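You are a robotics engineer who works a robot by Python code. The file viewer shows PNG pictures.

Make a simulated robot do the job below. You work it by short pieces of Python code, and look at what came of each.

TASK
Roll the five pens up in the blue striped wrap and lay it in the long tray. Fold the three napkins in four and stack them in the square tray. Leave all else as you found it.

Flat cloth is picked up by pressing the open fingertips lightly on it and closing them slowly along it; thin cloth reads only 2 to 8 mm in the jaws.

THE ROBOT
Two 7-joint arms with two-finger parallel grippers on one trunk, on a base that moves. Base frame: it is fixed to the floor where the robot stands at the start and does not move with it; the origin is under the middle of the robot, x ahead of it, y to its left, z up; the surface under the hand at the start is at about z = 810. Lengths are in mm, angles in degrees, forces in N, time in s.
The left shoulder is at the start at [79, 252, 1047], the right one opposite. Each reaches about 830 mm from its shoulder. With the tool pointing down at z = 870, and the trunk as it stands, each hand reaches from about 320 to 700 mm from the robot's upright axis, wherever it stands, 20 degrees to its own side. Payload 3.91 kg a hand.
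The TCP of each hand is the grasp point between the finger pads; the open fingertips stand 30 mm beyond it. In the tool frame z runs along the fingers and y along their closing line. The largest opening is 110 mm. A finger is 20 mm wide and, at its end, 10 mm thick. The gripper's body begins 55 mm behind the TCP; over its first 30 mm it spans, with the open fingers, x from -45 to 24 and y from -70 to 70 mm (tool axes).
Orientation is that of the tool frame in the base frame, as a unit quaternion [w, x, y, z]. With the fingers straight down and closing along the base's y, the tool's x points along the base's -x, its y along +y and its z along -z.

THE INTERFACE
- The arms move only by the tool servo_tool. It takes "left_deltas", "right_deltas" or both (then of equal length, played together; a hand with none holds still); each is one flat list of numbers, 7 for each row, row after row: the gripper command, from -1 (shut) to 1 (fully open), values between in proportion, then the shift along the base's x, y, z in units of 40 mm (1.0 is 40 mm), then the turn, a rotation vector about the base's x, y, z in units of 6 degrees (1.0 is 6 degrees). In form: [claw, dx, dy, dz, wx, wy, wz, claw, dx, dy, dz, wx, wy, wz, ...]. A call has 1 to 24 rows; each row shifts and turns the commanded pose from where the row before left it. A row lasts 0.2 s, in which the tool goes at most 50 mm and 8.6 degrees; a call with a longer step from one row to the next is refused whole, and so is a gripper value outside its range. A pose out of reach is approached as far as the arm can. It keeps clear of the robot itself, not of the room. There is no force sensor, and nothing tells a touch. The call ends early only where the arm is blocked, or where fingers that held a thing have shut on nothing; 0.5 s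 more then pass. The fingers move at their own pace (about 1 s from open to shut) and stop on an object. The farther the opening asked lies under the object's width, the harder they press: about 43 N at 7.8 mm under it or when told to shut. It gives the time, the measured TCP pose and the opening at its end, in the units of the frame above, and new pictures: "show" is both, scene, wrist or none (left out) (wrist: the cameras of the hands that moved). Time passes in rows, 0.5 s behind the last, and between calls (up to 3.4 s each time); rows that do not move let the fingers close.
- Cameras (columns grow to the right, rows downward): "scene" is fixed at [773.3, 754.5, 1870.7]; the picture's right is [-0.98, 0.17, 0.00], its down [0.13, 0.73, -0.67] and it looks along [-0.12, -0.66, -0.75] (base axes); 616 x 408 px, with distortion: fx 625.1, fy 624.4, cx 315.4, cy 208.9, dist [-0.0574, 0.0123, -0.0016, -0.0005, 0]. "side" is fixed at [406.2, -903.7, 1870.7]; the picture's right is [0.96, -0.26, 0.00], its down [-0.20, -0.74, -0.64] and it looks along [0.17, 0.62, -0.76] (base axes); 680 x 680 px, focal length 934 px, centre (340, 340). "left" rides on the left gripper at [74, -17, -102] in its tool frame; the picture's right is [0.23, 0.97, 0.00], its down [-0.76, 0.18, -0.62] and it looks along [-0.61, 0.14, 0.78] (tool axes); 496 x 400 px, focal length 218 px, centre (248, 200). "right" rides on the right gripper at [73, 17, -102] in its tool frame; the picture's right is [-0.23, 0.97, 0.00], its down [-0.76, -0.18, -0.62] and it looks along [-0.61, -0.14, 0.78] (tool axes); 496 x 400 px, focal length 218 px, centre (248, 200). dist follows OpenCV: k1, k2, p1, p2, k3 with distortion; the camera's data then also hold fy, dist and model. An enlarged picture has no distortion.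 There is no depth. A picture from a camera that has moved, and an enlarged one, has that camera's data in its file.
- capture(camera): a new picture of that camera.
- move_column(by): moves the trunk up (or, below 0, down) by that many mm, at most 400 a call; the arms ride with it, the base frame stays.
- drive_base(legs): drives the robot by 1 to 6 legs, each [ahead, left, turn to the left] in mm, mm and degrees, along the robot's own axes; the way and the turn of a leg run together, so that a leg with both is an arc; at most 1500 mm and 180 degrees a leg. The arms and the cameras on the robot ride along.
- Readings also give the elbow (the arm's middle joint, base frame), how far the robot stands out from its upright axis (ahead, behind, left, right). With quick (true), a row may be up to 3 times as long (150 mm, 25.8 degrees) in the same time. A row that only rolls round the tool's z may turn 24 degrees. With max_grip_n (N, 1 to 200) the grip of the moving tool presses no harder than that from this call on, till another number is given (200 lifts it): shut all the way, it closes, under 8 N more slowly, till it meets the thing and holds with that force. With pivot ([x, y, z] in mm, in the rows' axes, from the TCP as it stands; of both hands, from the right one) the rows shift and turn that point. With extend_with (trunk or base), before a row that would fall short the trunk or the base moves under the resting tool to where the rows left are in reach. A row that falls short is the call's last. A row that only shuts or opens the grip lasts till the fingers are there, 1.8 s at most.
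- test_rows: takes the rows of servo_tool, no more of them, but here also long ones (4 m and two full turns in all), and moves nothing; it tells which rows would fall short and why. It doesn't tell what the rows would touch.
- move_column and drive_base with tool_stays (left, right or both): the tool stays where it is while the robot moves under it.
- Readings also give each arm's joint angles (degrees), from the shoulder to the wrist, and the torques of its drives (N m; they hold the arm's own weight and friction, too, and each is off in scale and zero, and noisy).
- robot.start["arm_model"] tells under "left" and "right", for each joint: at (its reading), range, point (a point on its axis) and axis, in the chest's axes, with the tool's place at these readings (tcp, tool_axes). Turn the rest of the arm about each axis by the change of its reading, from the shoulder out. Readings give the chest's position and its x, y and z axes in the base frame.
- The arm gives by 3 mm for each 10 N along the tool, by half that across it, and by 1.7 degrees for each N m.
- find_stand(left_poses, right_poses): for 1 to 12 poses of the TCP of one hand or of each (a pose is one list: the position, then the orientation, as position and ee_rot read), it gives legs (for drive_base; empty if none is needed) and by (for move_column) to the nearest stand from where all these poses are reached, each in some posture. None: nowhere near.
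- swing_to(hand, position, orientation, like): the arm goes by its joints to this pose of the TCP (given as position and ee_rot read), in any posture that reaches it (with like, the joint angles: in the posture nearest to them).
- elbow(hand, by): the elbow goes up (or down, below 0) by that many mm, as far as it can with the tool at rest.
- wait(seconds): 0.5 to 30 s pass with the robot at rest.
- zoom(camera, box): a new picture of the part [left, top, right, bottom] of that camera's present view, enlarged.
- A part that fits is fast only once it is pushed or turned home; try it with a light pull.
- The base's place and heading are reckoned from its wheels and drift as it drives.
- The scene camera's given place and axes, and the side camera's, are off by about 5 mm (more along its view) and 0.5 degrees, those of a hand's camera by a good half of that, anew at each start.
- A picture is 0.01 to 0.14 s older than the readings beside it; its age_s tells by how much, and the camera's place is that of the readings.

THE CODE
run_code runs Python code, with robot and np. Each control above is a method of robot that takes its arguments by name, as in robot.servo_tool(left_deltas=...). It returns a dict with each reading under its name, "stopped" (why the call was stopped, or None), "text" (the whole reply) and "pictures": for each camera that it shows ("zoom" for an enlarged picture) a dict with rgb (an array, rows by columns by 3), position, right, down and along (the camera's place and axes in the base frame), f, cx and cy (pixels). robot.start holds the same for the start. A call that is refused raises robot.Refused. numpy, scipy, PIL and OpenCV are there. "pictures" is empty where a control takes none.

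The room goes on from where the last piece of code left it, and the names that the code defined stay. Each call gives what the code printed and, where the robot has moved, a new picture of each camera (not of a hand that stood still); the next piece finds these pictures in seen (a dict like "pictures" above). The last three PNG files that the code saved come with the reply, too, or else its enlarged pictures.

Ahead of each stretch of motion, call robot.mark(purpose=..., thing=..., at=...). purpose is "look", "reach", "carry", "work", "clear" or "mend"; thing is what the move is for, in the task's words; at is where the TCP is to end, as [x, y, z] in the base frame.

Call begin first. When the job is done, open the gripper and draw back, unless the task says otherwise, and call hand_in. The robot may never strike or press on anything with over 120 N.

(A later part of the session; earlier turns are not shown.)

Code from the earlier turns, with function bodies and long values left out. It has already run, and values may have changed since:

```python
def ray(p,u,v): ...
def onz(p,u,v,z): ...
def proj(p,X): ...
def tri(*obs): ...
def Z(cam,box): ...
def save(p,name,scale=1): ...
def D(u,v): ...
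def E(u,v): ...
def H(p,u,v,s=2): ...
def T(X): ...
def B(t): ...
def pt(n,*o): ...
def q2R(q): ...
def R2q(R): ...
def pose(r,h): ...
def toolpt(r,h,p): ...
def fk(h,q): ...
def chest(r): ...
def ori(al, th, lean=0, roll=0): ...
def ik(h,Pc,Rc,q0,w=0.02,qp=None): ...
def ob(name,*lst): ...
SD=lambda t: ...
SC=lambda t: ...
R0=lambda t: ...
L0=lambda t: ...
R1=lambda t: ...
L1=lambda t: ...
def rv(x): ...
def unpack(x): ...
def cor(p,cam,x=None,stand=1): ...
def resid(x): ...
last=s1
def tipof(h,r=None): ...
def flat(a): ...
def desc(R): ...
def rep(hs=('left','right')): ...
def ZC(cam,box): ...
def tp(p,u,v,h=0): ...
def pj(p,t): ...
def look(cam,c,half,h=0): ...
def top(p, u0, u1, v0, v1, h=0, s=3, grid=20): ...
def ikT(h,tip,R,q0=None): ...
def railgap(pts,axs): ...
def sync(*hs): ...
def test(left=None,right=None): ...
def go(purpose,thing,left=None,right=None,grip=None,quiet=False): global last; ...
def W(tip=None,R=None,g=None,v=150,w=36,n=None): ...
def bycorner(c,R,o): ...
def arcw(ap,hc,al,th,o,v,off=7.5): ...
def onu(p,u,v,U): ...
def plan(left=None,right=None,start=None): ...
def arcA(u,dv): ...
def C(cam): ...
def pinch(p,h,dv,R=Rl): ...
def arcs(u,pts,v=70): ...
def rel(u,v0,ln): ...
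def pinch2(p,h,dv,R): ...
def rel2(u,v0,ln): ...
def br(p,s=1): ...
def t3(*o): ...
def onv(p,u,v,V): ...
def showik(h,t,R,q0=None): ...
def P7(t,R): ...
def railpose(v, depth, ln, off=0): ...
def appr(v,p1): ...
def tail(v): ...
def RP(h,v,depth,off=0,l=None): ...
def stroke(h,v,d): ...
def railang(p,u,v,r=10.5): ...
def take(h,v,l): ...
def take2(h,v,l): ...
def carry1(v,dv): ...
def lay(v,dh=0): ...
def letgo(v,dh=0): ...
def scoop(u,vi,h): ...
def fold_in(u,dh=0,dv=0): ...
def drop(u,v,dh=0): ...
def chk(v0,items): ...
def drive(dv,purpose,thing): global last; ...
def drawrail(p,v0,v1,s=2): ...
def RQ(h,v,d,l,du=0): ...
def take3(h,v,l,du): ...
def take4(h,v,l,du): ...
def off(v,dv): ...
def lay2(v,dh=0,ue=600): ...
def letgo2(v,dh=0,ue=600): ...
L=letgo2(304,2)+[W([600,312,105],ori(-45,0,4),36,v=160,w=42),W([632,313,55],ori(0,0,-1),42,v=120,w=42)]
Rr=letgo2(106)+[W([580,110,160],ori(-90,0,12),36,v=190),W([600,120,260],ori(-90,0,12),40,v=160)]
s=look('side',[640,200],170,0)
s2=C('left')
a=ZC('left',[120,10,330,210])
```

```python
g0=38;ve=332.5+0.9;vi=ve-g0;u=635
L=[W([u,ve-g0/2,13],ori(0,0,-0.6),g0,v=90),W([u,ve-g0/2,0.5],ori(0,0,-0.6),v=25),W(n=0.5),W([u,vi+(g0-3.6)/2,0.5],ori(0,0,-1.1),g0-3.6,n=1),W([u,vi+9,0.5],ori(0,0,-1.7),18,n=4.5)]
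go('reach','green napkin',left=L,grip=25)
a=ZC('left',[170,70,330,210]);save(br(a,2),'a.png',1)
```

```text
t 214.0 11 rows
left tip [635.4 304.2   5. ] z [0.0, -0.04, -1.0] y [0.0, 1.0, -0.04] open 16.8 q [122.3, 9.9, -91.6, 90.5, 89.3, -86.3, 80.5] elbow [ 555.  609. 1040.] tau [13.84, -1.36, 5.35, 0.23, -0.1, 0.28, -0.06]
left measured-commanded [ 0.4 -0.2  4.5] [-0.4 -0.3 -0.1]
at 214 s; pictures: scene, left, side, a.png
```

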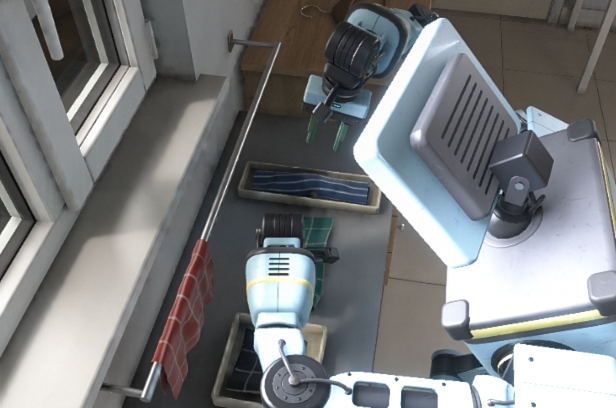

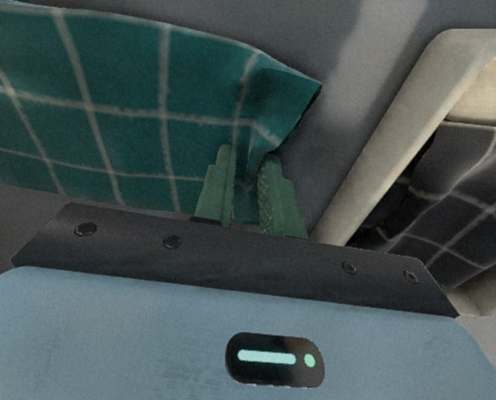

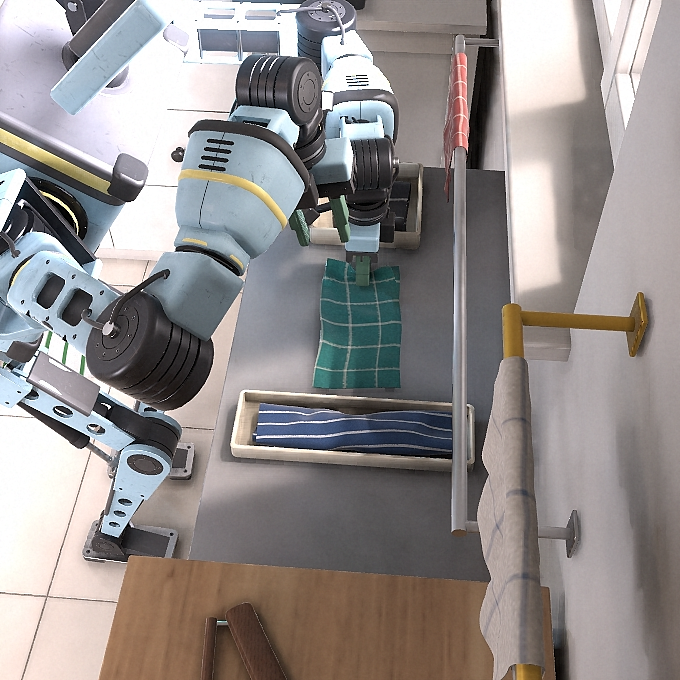

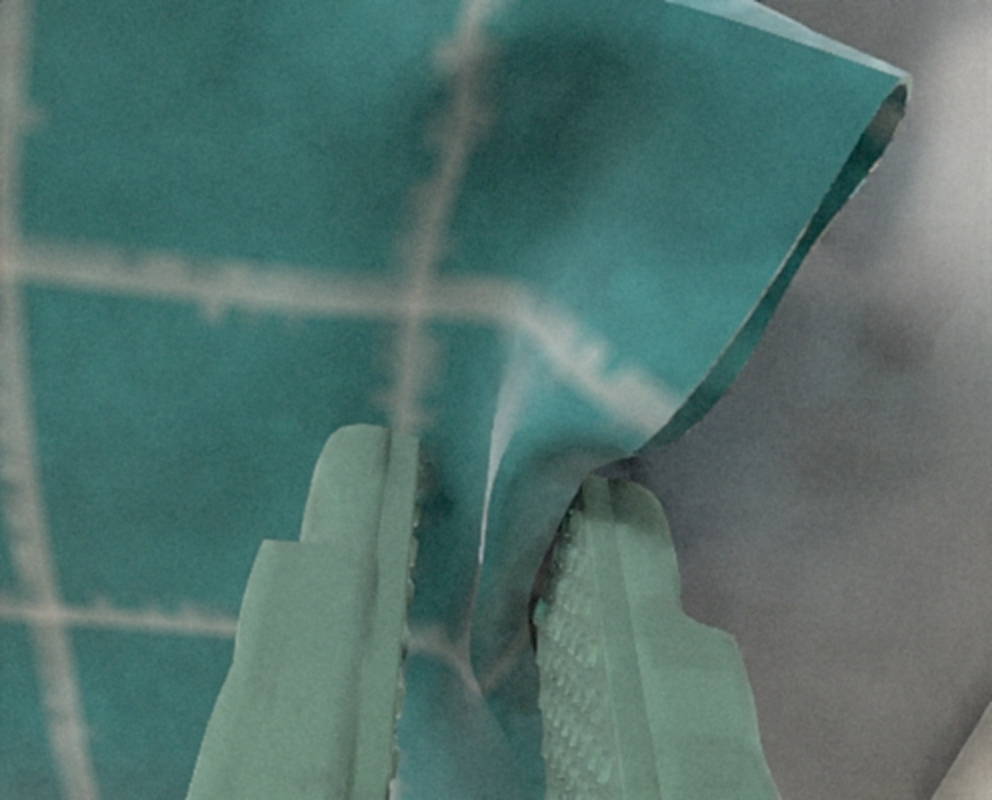

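```python
go('reach','green napkin',left=[W([u,vi+2,0.5],ori(0,0,-1.7),0,n=4),W(n=1)],grip=25)
L=[W([635,303,45],ori(0,0,3),v=80),W([636,380,175],ori(0,0,6),v=170),W([638,470,255],ori(0,0,6),v=160),W([638,545,274],ori(0,0,5),v=110)]
if last['left_opening']>2:
    test(L);go('carry','green napkin',left=L,grip=25)
a=ZC('left',[130,20,380,220]);save(br(a,2),'a.png',1)
sS=look('side',[636,520],150,130);save(br(sS,1.3),'b.png',1)
sC=look('scene',[636,480],130,40);save(br(sC,1.5),'c.png',1)
```

```text
t 215.2 5 rows
left tip [635.6 296.8   5.2] z [-0.0, -0.03, -1.0] y [-0.0, 1.0, -0.03] open 6.4 q [122.2, 8.5, -91.4, 88.9, 89.5, -86.6, 80.5] elbow [ 556.  601. 1040.] tau [13.43, -1.43, 5.41, -0.52, -0.05, 0.52, -0.07]
left measured-commanded [ 0.6 -0.6  4.7] [-0.2  0.1  0.1]
15 rows every row is in reach
t 218.7 15 rows
left tip [638.  544.5 274.2] z [0.0, 0.09, -1.0] y [0.0, 1.0, 0.09] open 3.2 q [152.0, 36.9, -86.2, 91.4, 112.0, -114.0, 58.5] elbow [ 471.  758. 1184.] tau [15.91, -1.51, 7.12, -1.99, -0.22, -0.07, -0.04]
left measured-commanded [ 0.  -0.5  0.2] [ 0.  -0.  -0.2]
at 221 s; pictures: scene, left, side, a.png, b.png, c.png
```

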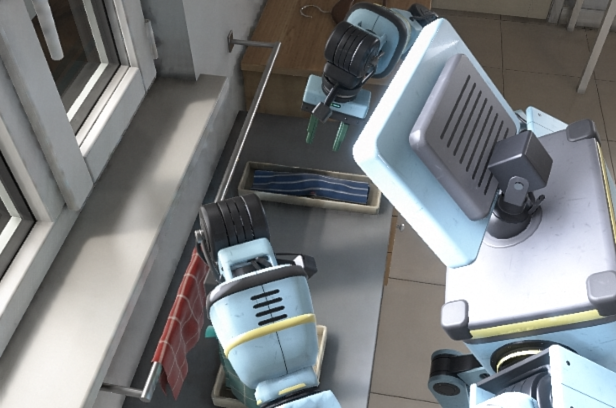

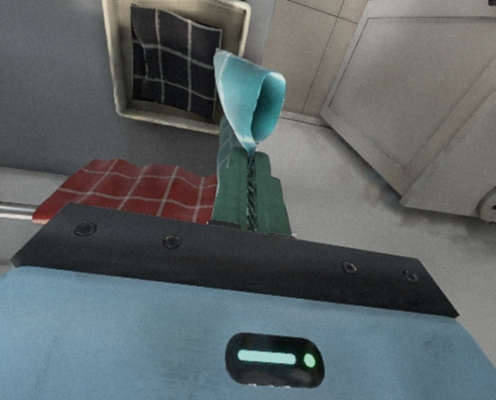

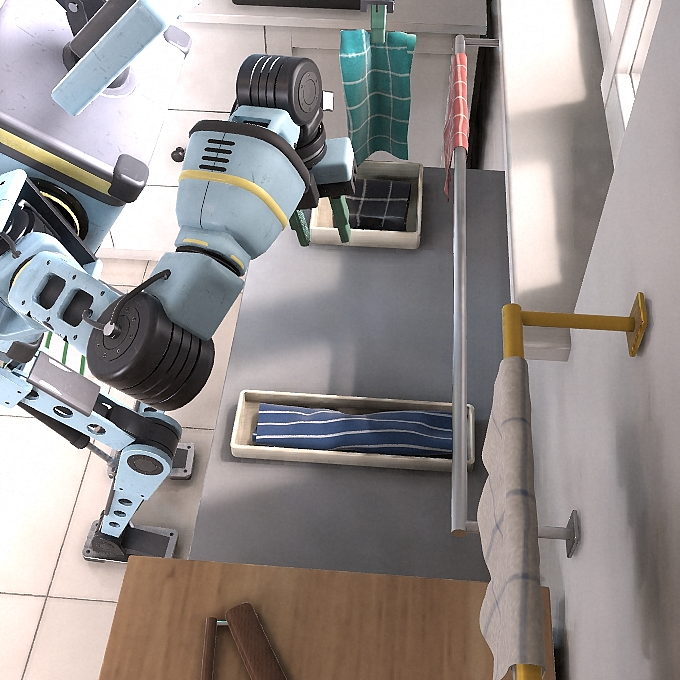

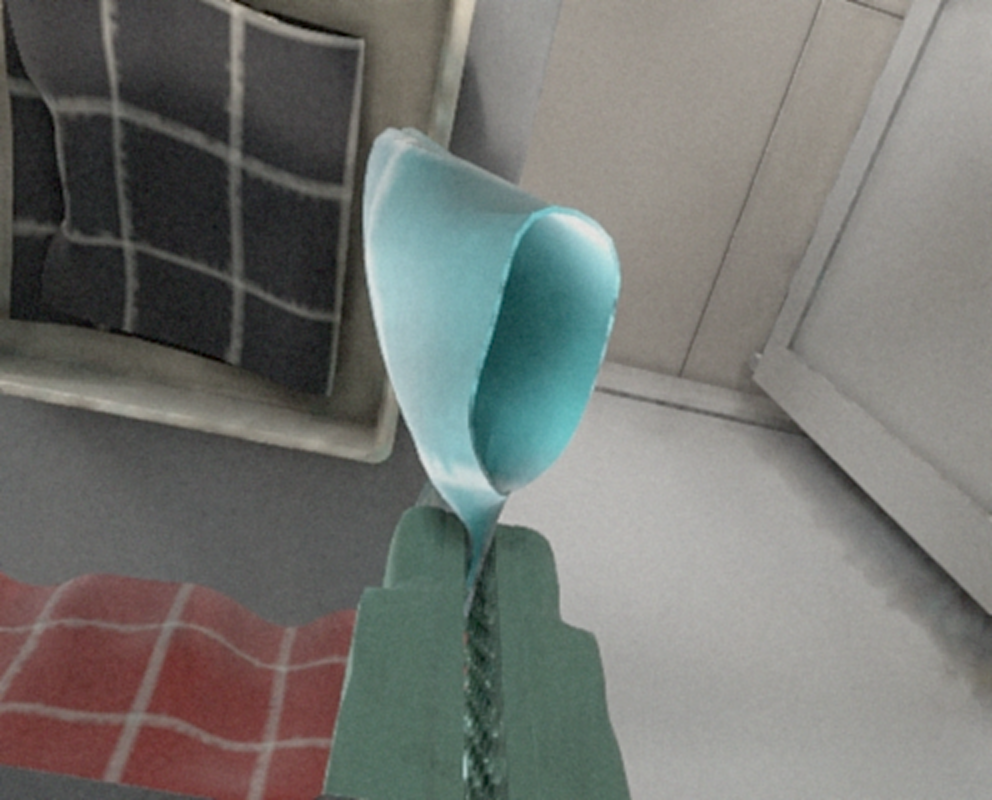

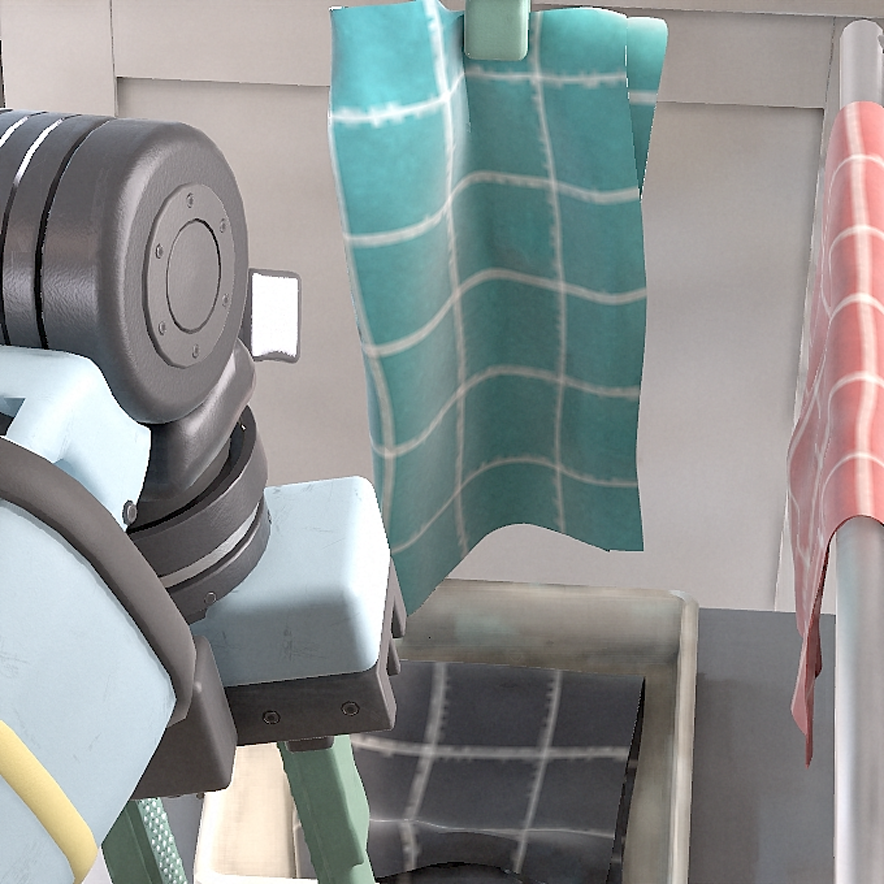

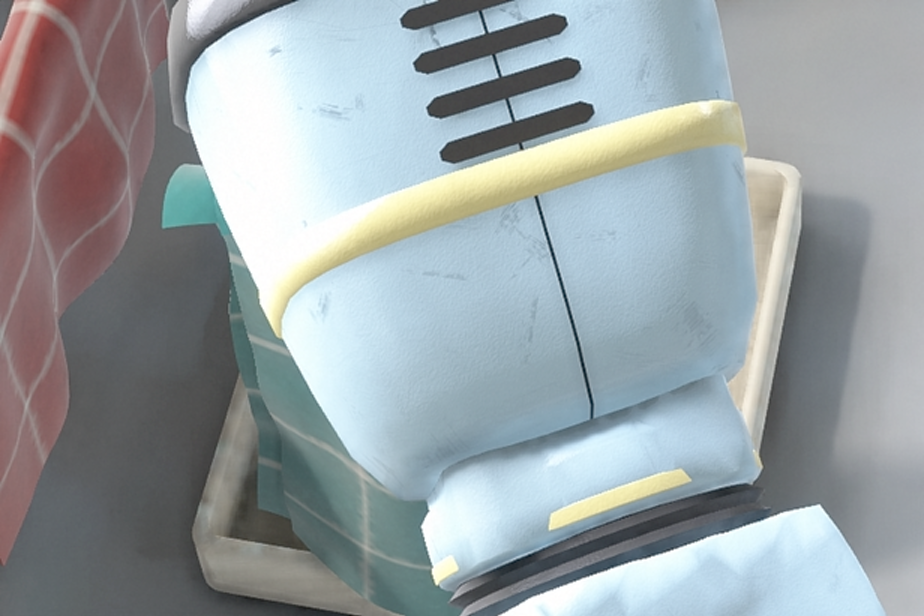

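```python
print('near',t3((sS,405/1.3,616/1.3),(a,398/2,130/2)))
print('far right layer',t3((sS,643/1.3,551/1.3),(sC,258/1.5,508/1.5)))
for x,y in [(470,550),(520,525),(561,533),(610,550),(643,551)]: print(onv(sS,x/1.3,y/1.3,550), tp(sS,x/1.3,y/1.3,60))
print([tp(sC,x/1.5,y/1.5,60) for x,y in [(258,508),(292,520),(310,560),(365,597)]])
```

```text
near (array([607.5, 531.8,  28.6]), [5.2, 5.2])
far right layer (array([700.7, 541.9,  58. ]), [1.2, 1.2])
[636.1 550.   48.3] [636.8 535.5  60. ]
[654.9 550.   61.4] [654.8 551.8  60. ]
[670.5 550.   58.5] [670.6 548.2  60. ]
[689.5 550.   51.6] [689.5 539.5  60. ]
[702.  550.   51.8] [701.9 539.8  60. ]
[array([699. , 542.7,  60. ]), array([687.1, 544.8,  60. ]), array([677.8, 556.9,  60. ]), array([657.4, 565.8,  60. ])]
at 221 s; pictures: none, as the robot has not moved
```

```python
P=[(638,580,258,1,100),(638,580,234,1,80),(638,520,212,3,130),(639,440,160,5,150),(640,375,122,6,130),(640,356,117,6,60)]
L=[W([u,a,h],ori(0,0,l),v=s) for u,a,h,l,s in P]
P2=[(640,405,100,10,110),(640,442,70,17,110),(640,470,45,22,90),(640,480,34,24,50)]
L2=[W([u,a,h],ori(0,0,l),v=s) for u,a,h,l,s in P2]
test(L+L2)
```

```text
22 rows every row is in reach
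at 222 s; pictures: scene, side
```

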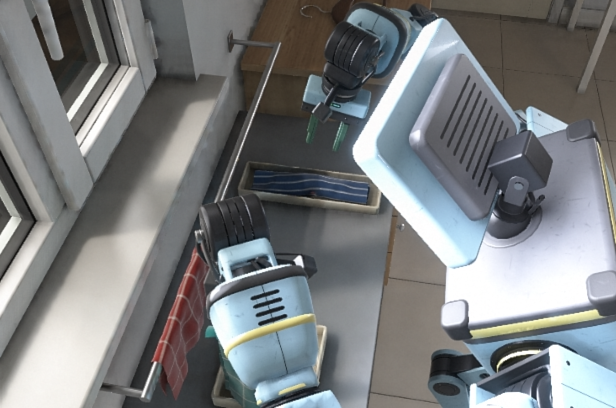

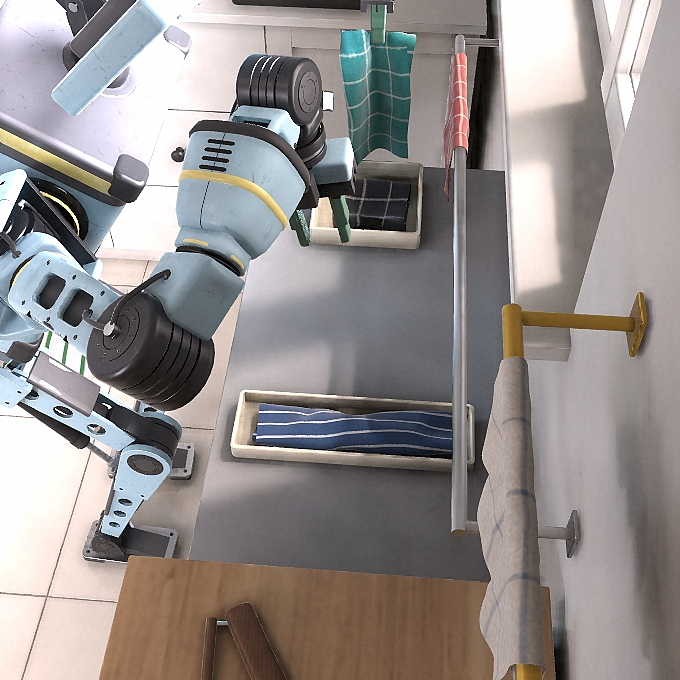

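```python
P=[(638,592,266,1,110),(638,592,234,1,80),(638,520,210,3,130),(639,440,160,5,150),(640,375,122,6,130),(640,358,117,6,60)]
L=[W([u,a,h],ori(0,0,l),v=s) for u,a,h,l,s in P]
go('work','green napkin',left=L,grip=25)
s2=C('left');save(br(dict(rgb=top(s2,540,730,360,570,14,4))),'b.png',1)
s=look('side',[636,460],130,40);save(br(s,1.3),'c.png',1)
s=look('scene',[636,460],120,20);save(br(s,1.5),'a.png',1)
```

```text
t 225.6 15 rows
left tip [639.7 357.  116.8] z [0.0, 0.1, -0.99] y [0.0, 0.99, 0.1] open 3.2 q [138.3, 12.9, -92.7, 90.4, 103.3, -96.3, 76.9] elbow [ 543.  627. 1131.] tau [16.99, 0.99, 8.24, -1.76, -0.07, -0.03, -0.08]
left measured-commanded [-0.3 -1.  -0.2] [-0.2 -0.1 -0.1]
at 226 s; pictures: scene, left, side, b.png, c.png, a.png
```

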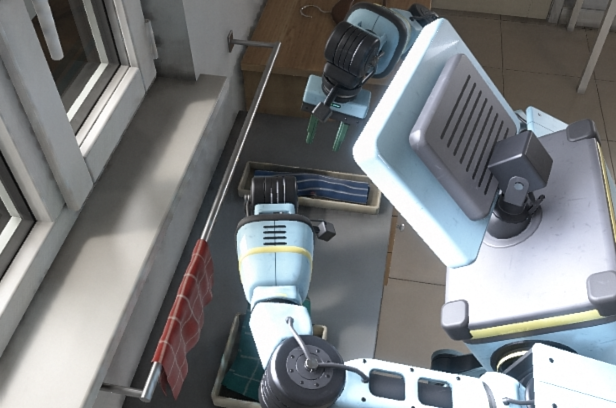

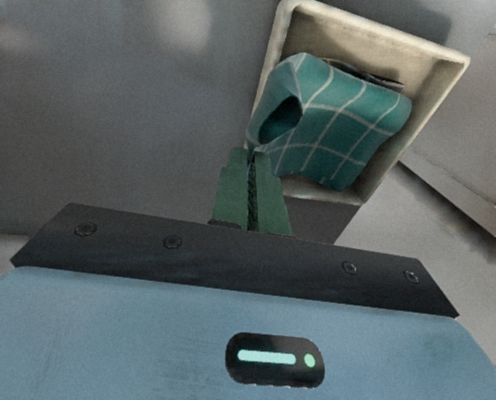

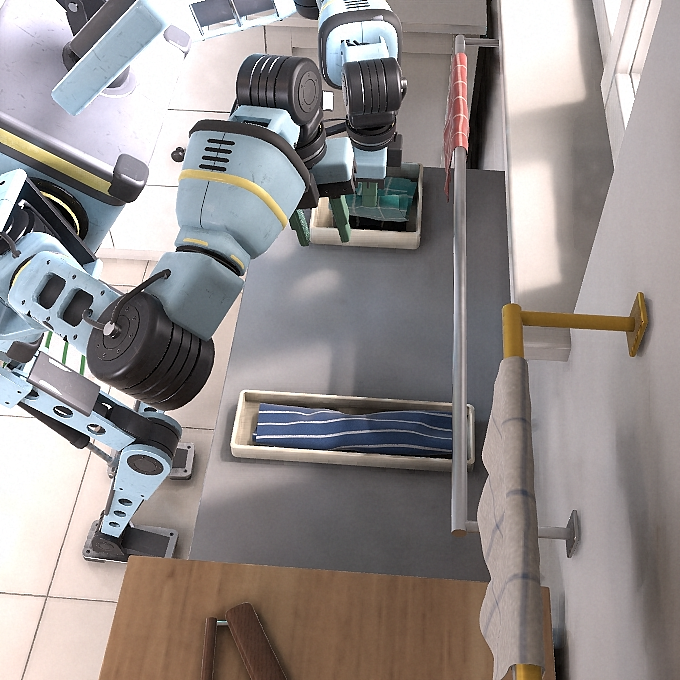

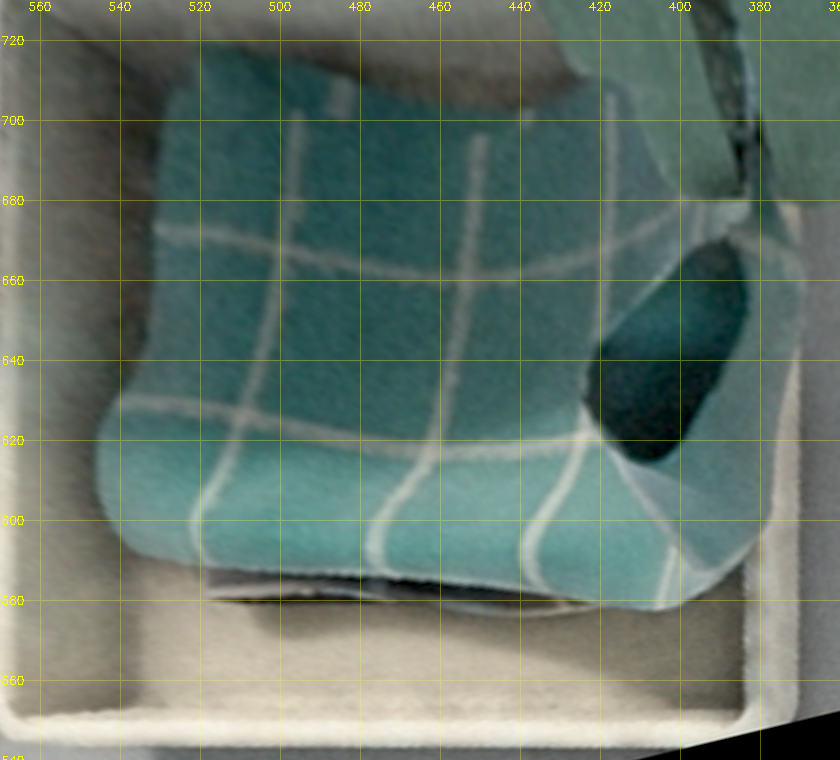

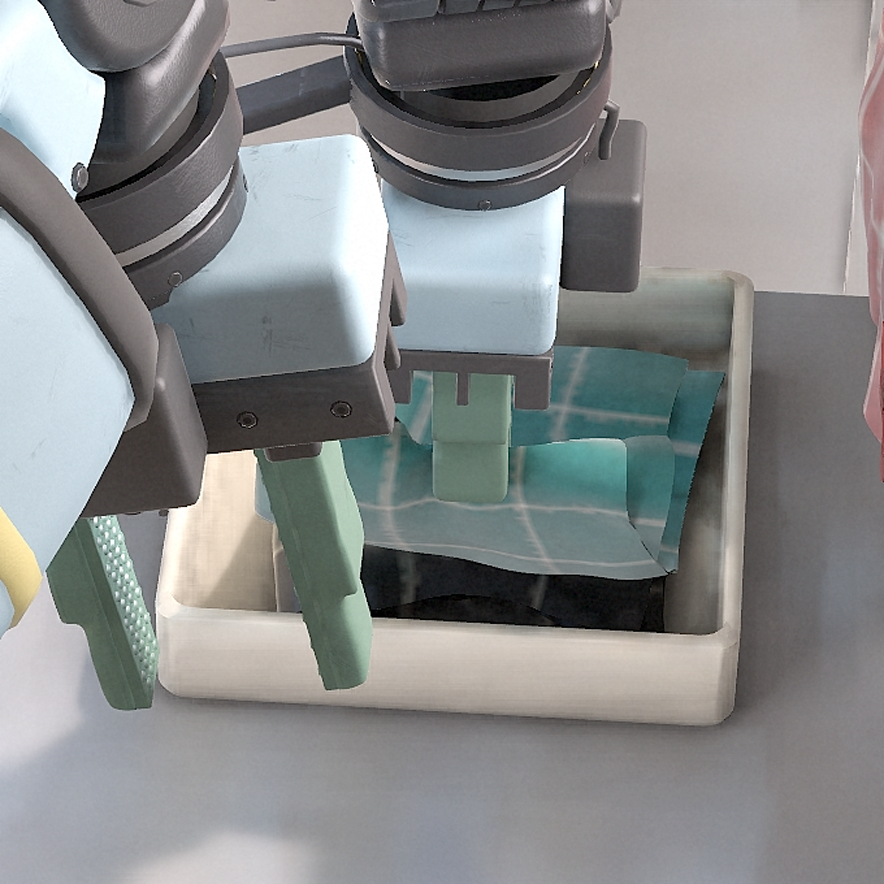

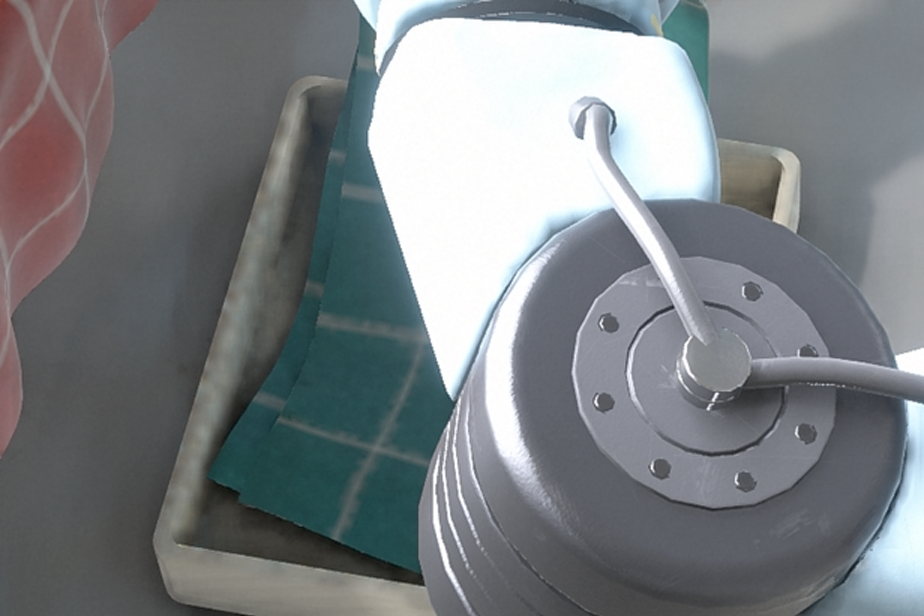

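```python
sS=look('side',[636,460],130,40);sC=look('scene',[636,460],120,20)
print(t3((sS,688/1.3,358/1.3),(sC,240/1.5,500/1.5)),t3((sS,724/1.3,373/1.3),(sC,210/1.5,478/1.5)))
print(tp(sC,335/1.5,540/1.5,22),tp(sC,418/1.5,571/1.5,22))
a=ZC('left',[230,20,450,220]);save(br(a,2),'a.png',1)
```

```text
(array([704.3, 520.2,  21.4]), [0.3, 0.3]) (array([716. , 514.4,  20.8]), [0.4, 0.4])
[670.9 528.2  22. ] [642.7 533.7  22. ]
at 226 s; pictures: a.png
```

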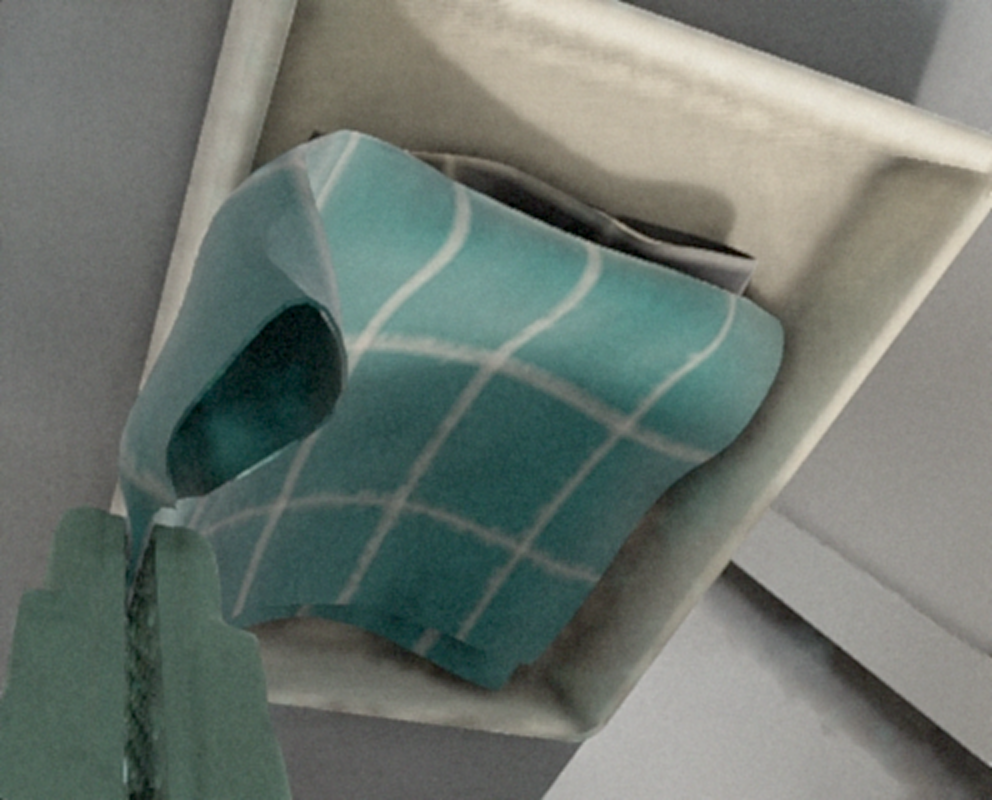

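```python
P2=[(636,349,116,6,50),(638,392,104,10,120),(640,436,76,17,120),(641,468,50,22,90),(641,482,38,24,50)]
L2=[W([u,a,h],ori(0,0,l),v=s) for u,a,h,l,s in P2]
go('work','green napkin',left=L2,grip=25)
s2=C('left');save(br(dict(rgb=top(s2,540,730,360,570,20,4))),'b.png',1)
s=look('side',[636,460],130,40);save(br(s,1.3),'c.png',1)
a=ZC('left',[110,0,410,240]);save(br(a,2),'a.png',1)
```

```text
t 228.1 10 rows
left tip [641.5 482.   37.8] z [0.0, 0.4, -0.92] y [0.0, 0.92, 0.4] open 3.2 q [135.8, 21.5, -105.9, 99.6, 94.1, -100.1, 75.3] elbow [ 536.  677. 1109.] tau [17.43, -0.65, 7.39, -2.03, -0.08, -0.33, -0.01]
left measured-commanded [ 0.5 -0.  -0.2] [-0.4  0.1 -0.1]
at 228 s; pictures: scene, left, side, b.png, c.png, a.png
```

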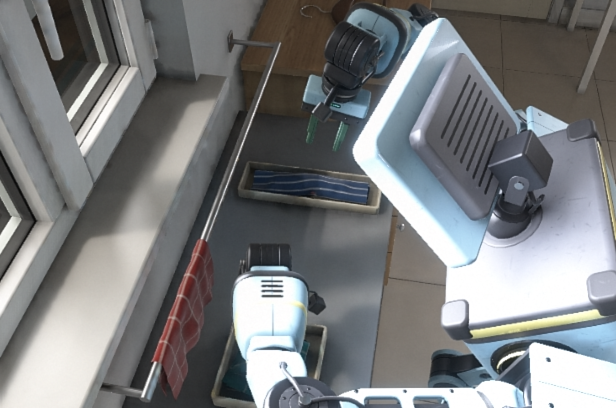

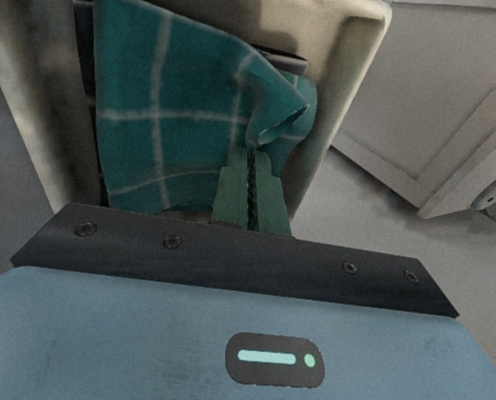

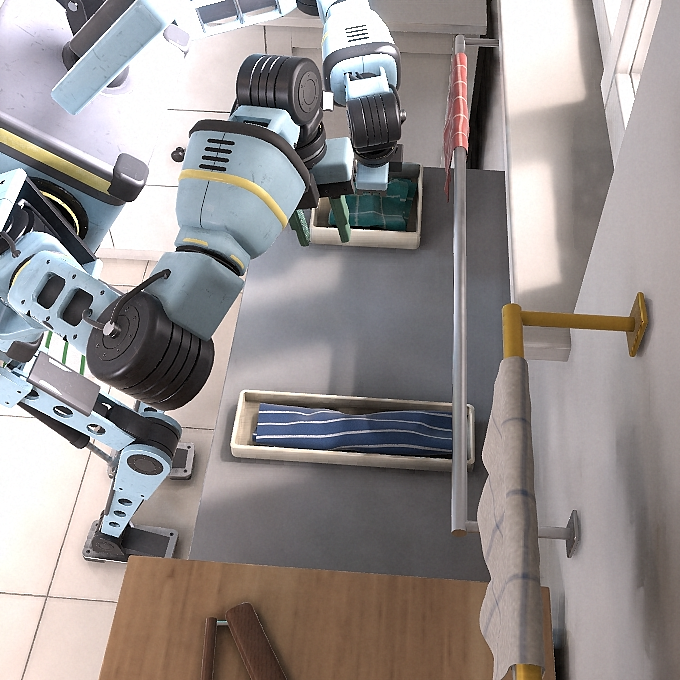

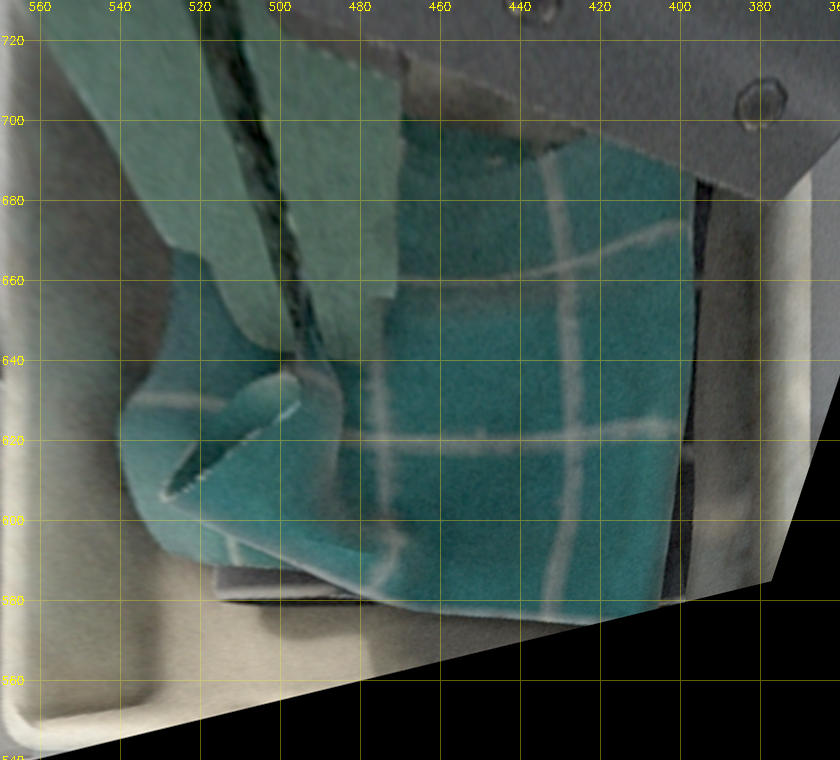

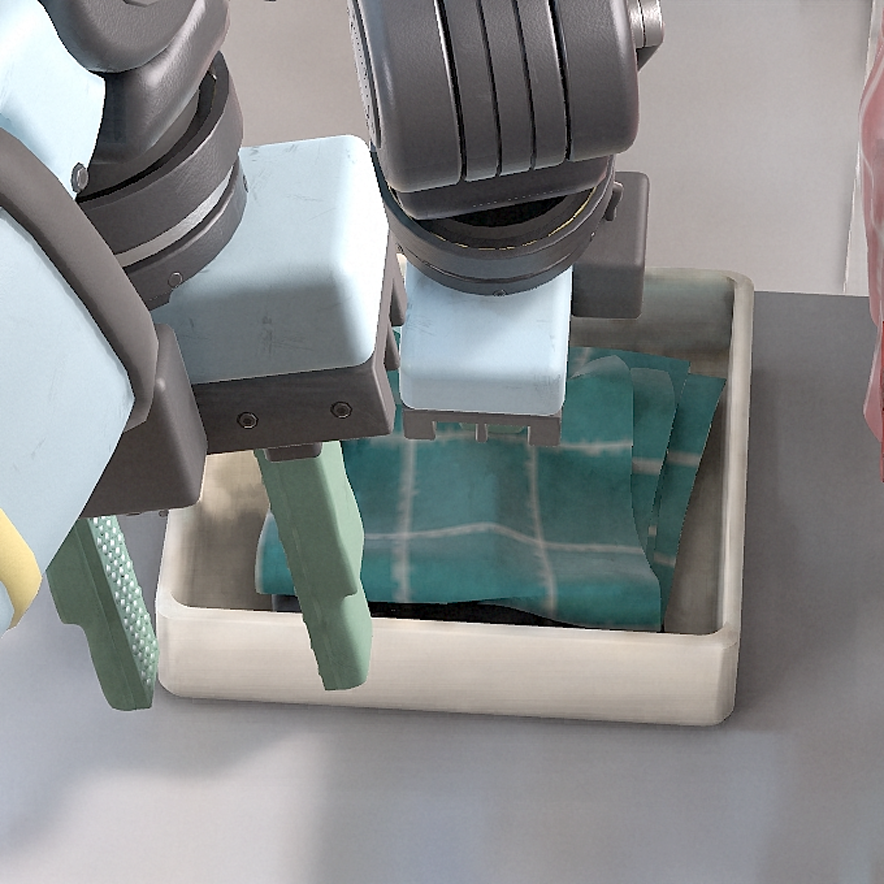

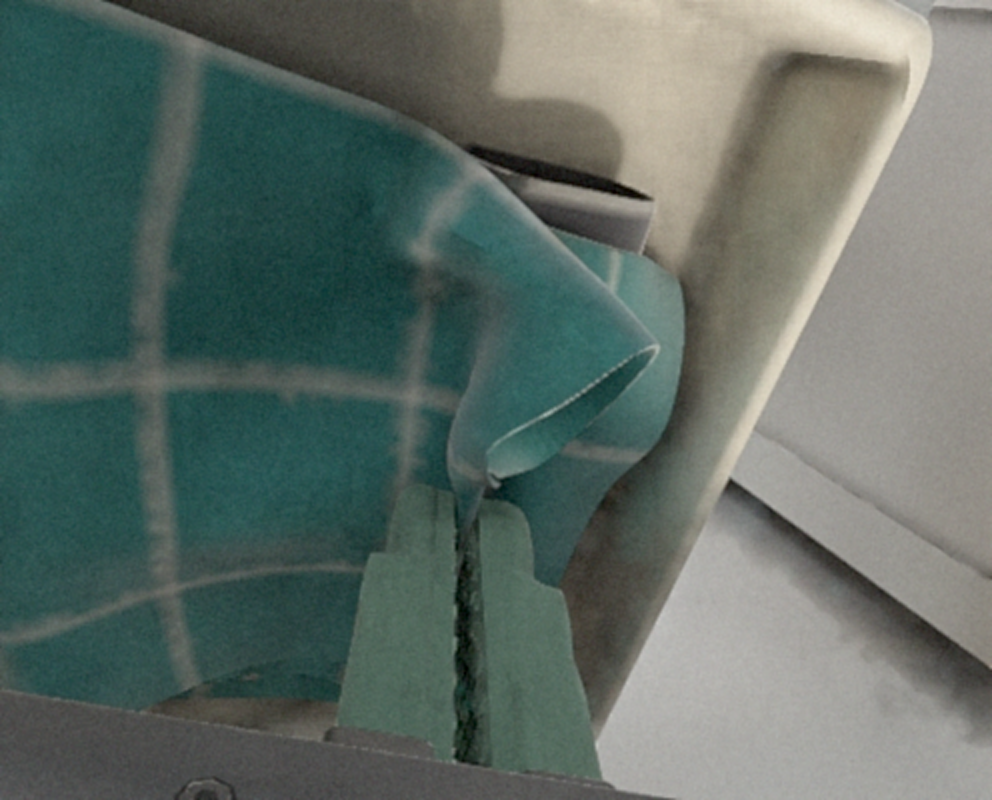

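```python
def drop2(u,v,h): return [W([u,v,h],ori(0,0,25),v=50),W([u,v+13,h+6],ori(0,0,25),30,n=3),W([u,v+26,h+3],ori(0,0,22),30,v=40),W([u-6,v+30,h+70],ori(0,0,10),34,v=120)]
L=drop2(650,488,44)
test(L)
go('clear','green napkin',left=L,grip=25)
s2=C('left');save(br(dict(rgb=top(s2,540,730,360,570,22,4))),'b.png',1)
s=look('side',[636,460],130,40);save(br(s,1.3),'c.png',1)
a=ZC('left',[80,0,340,220]);save(br(a,2),'a.png',1)
```

```text
9 rows every row is in reach
t 230.3 9 rows
left tip [643.9 517.9 114.5] z [0.0, 0.17, -0.99] y [0.0, 0.99, 0.17] open 34.5 q [141.6, 35.6, -97.9, 103.8, 101.1, -98.3, 66.5] elbow [ 497.  752. 1133.] tau [16.01, -1.54, 7.99, -2.19, -0.09, -0.12, -0.04]
left measured-commanded [-0.1 -0.1  0.5] [-0.2 -0.2 -0.3]
at 230 s; pictures: scene, left, side, b.png, c.png, a.png
```

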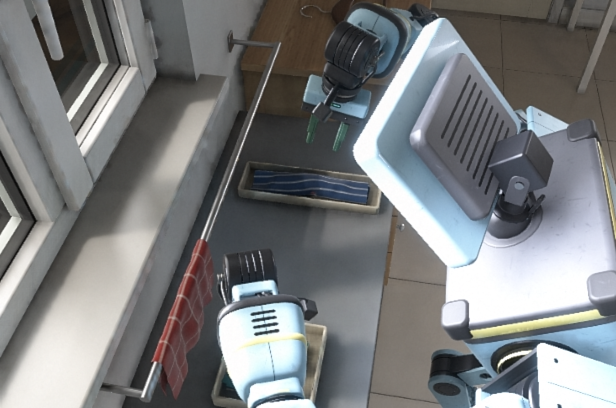

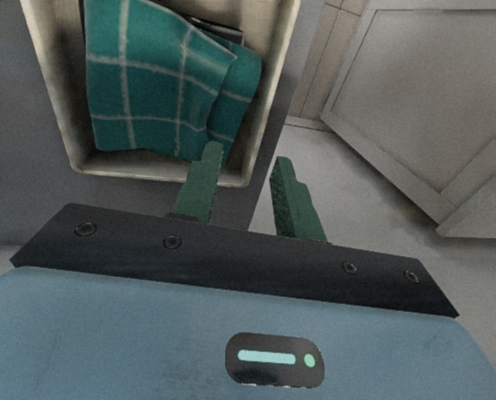

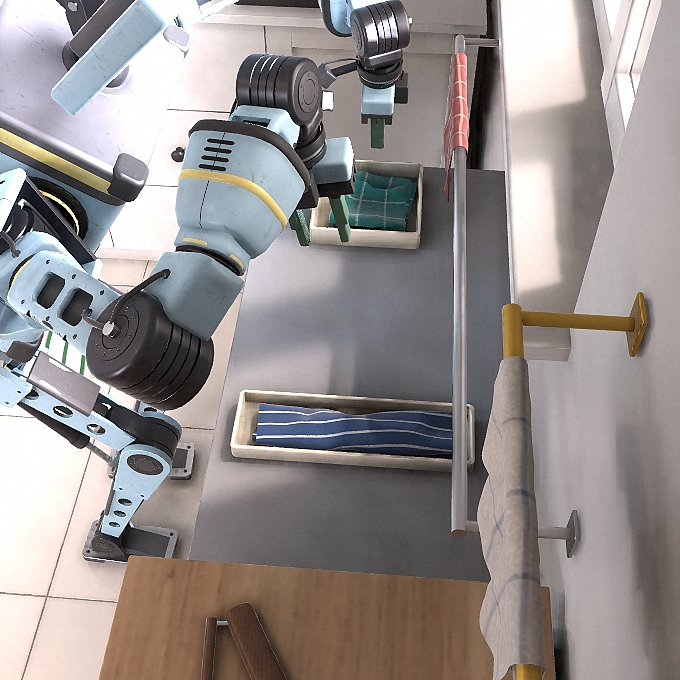

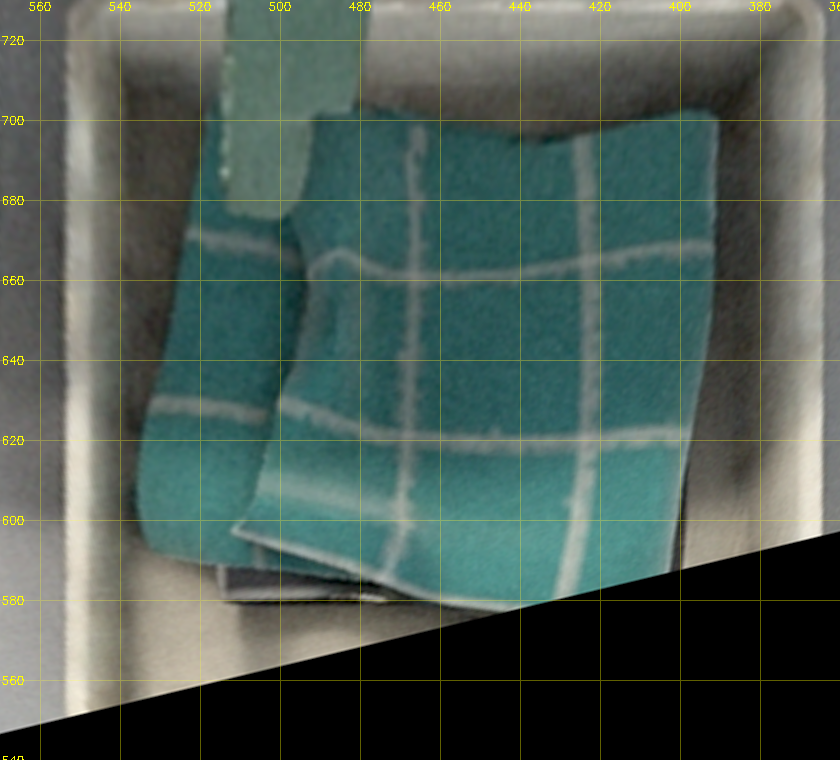

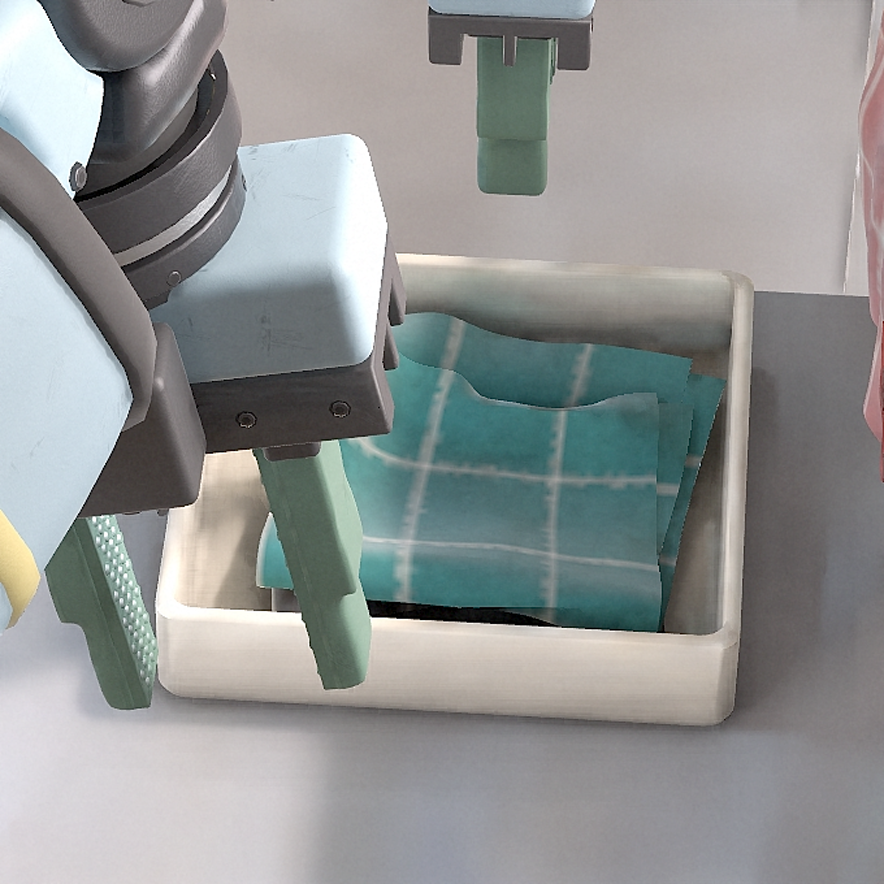

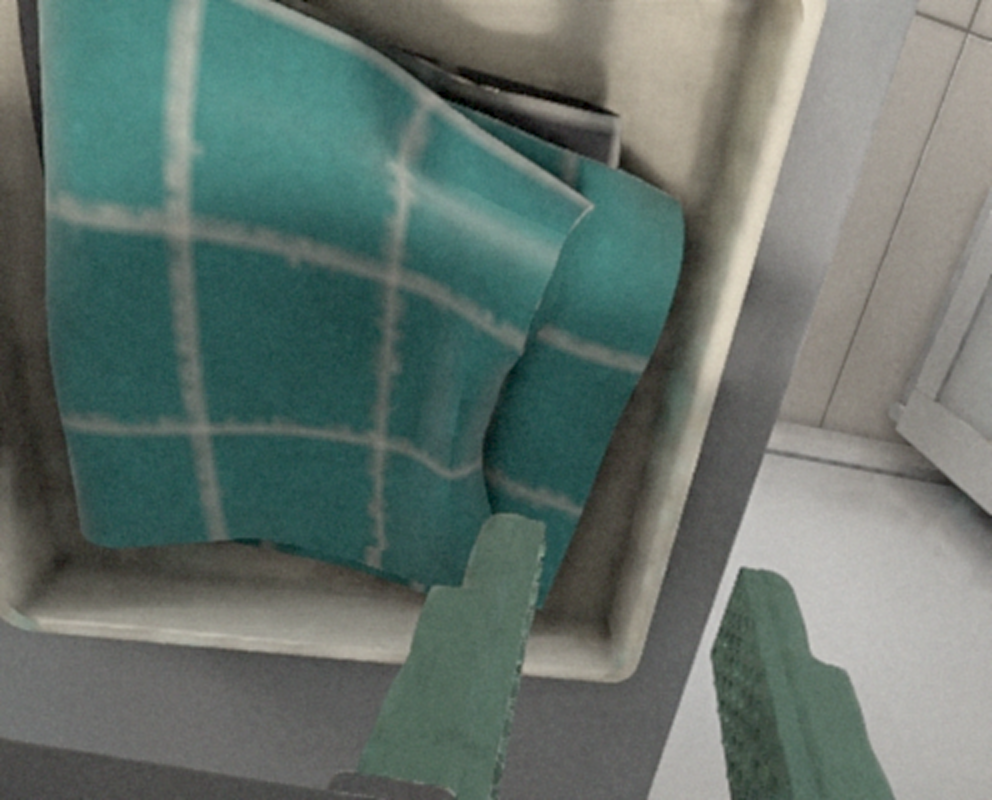

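```python
sS=look('side',[636,460],130,40)
for x,y,h in [(657,393,25),(693,405,23),(692,358,21),(725,378,21)]: print(tp(sS,x/1.3,y/1.3,h))
z1=ZC('side',[350,165,425,235]);save(br(z1,1.5),'a.png',1)
z2=ZC('left',[160,40,280,180]);save(br(z2,2.4),'b.png',1)
z3=ZC('scene',[210,330,330,408]);save(br(z3,1.6),'c.png',1)
```

```text
[695.3 498.4  25. ]
[706.9 495.8  23. ]
[705.9 520.9  21. ]
[716.8 511.9  21. ]
at 230 s; pictures: a.png, b.png, c.png
```

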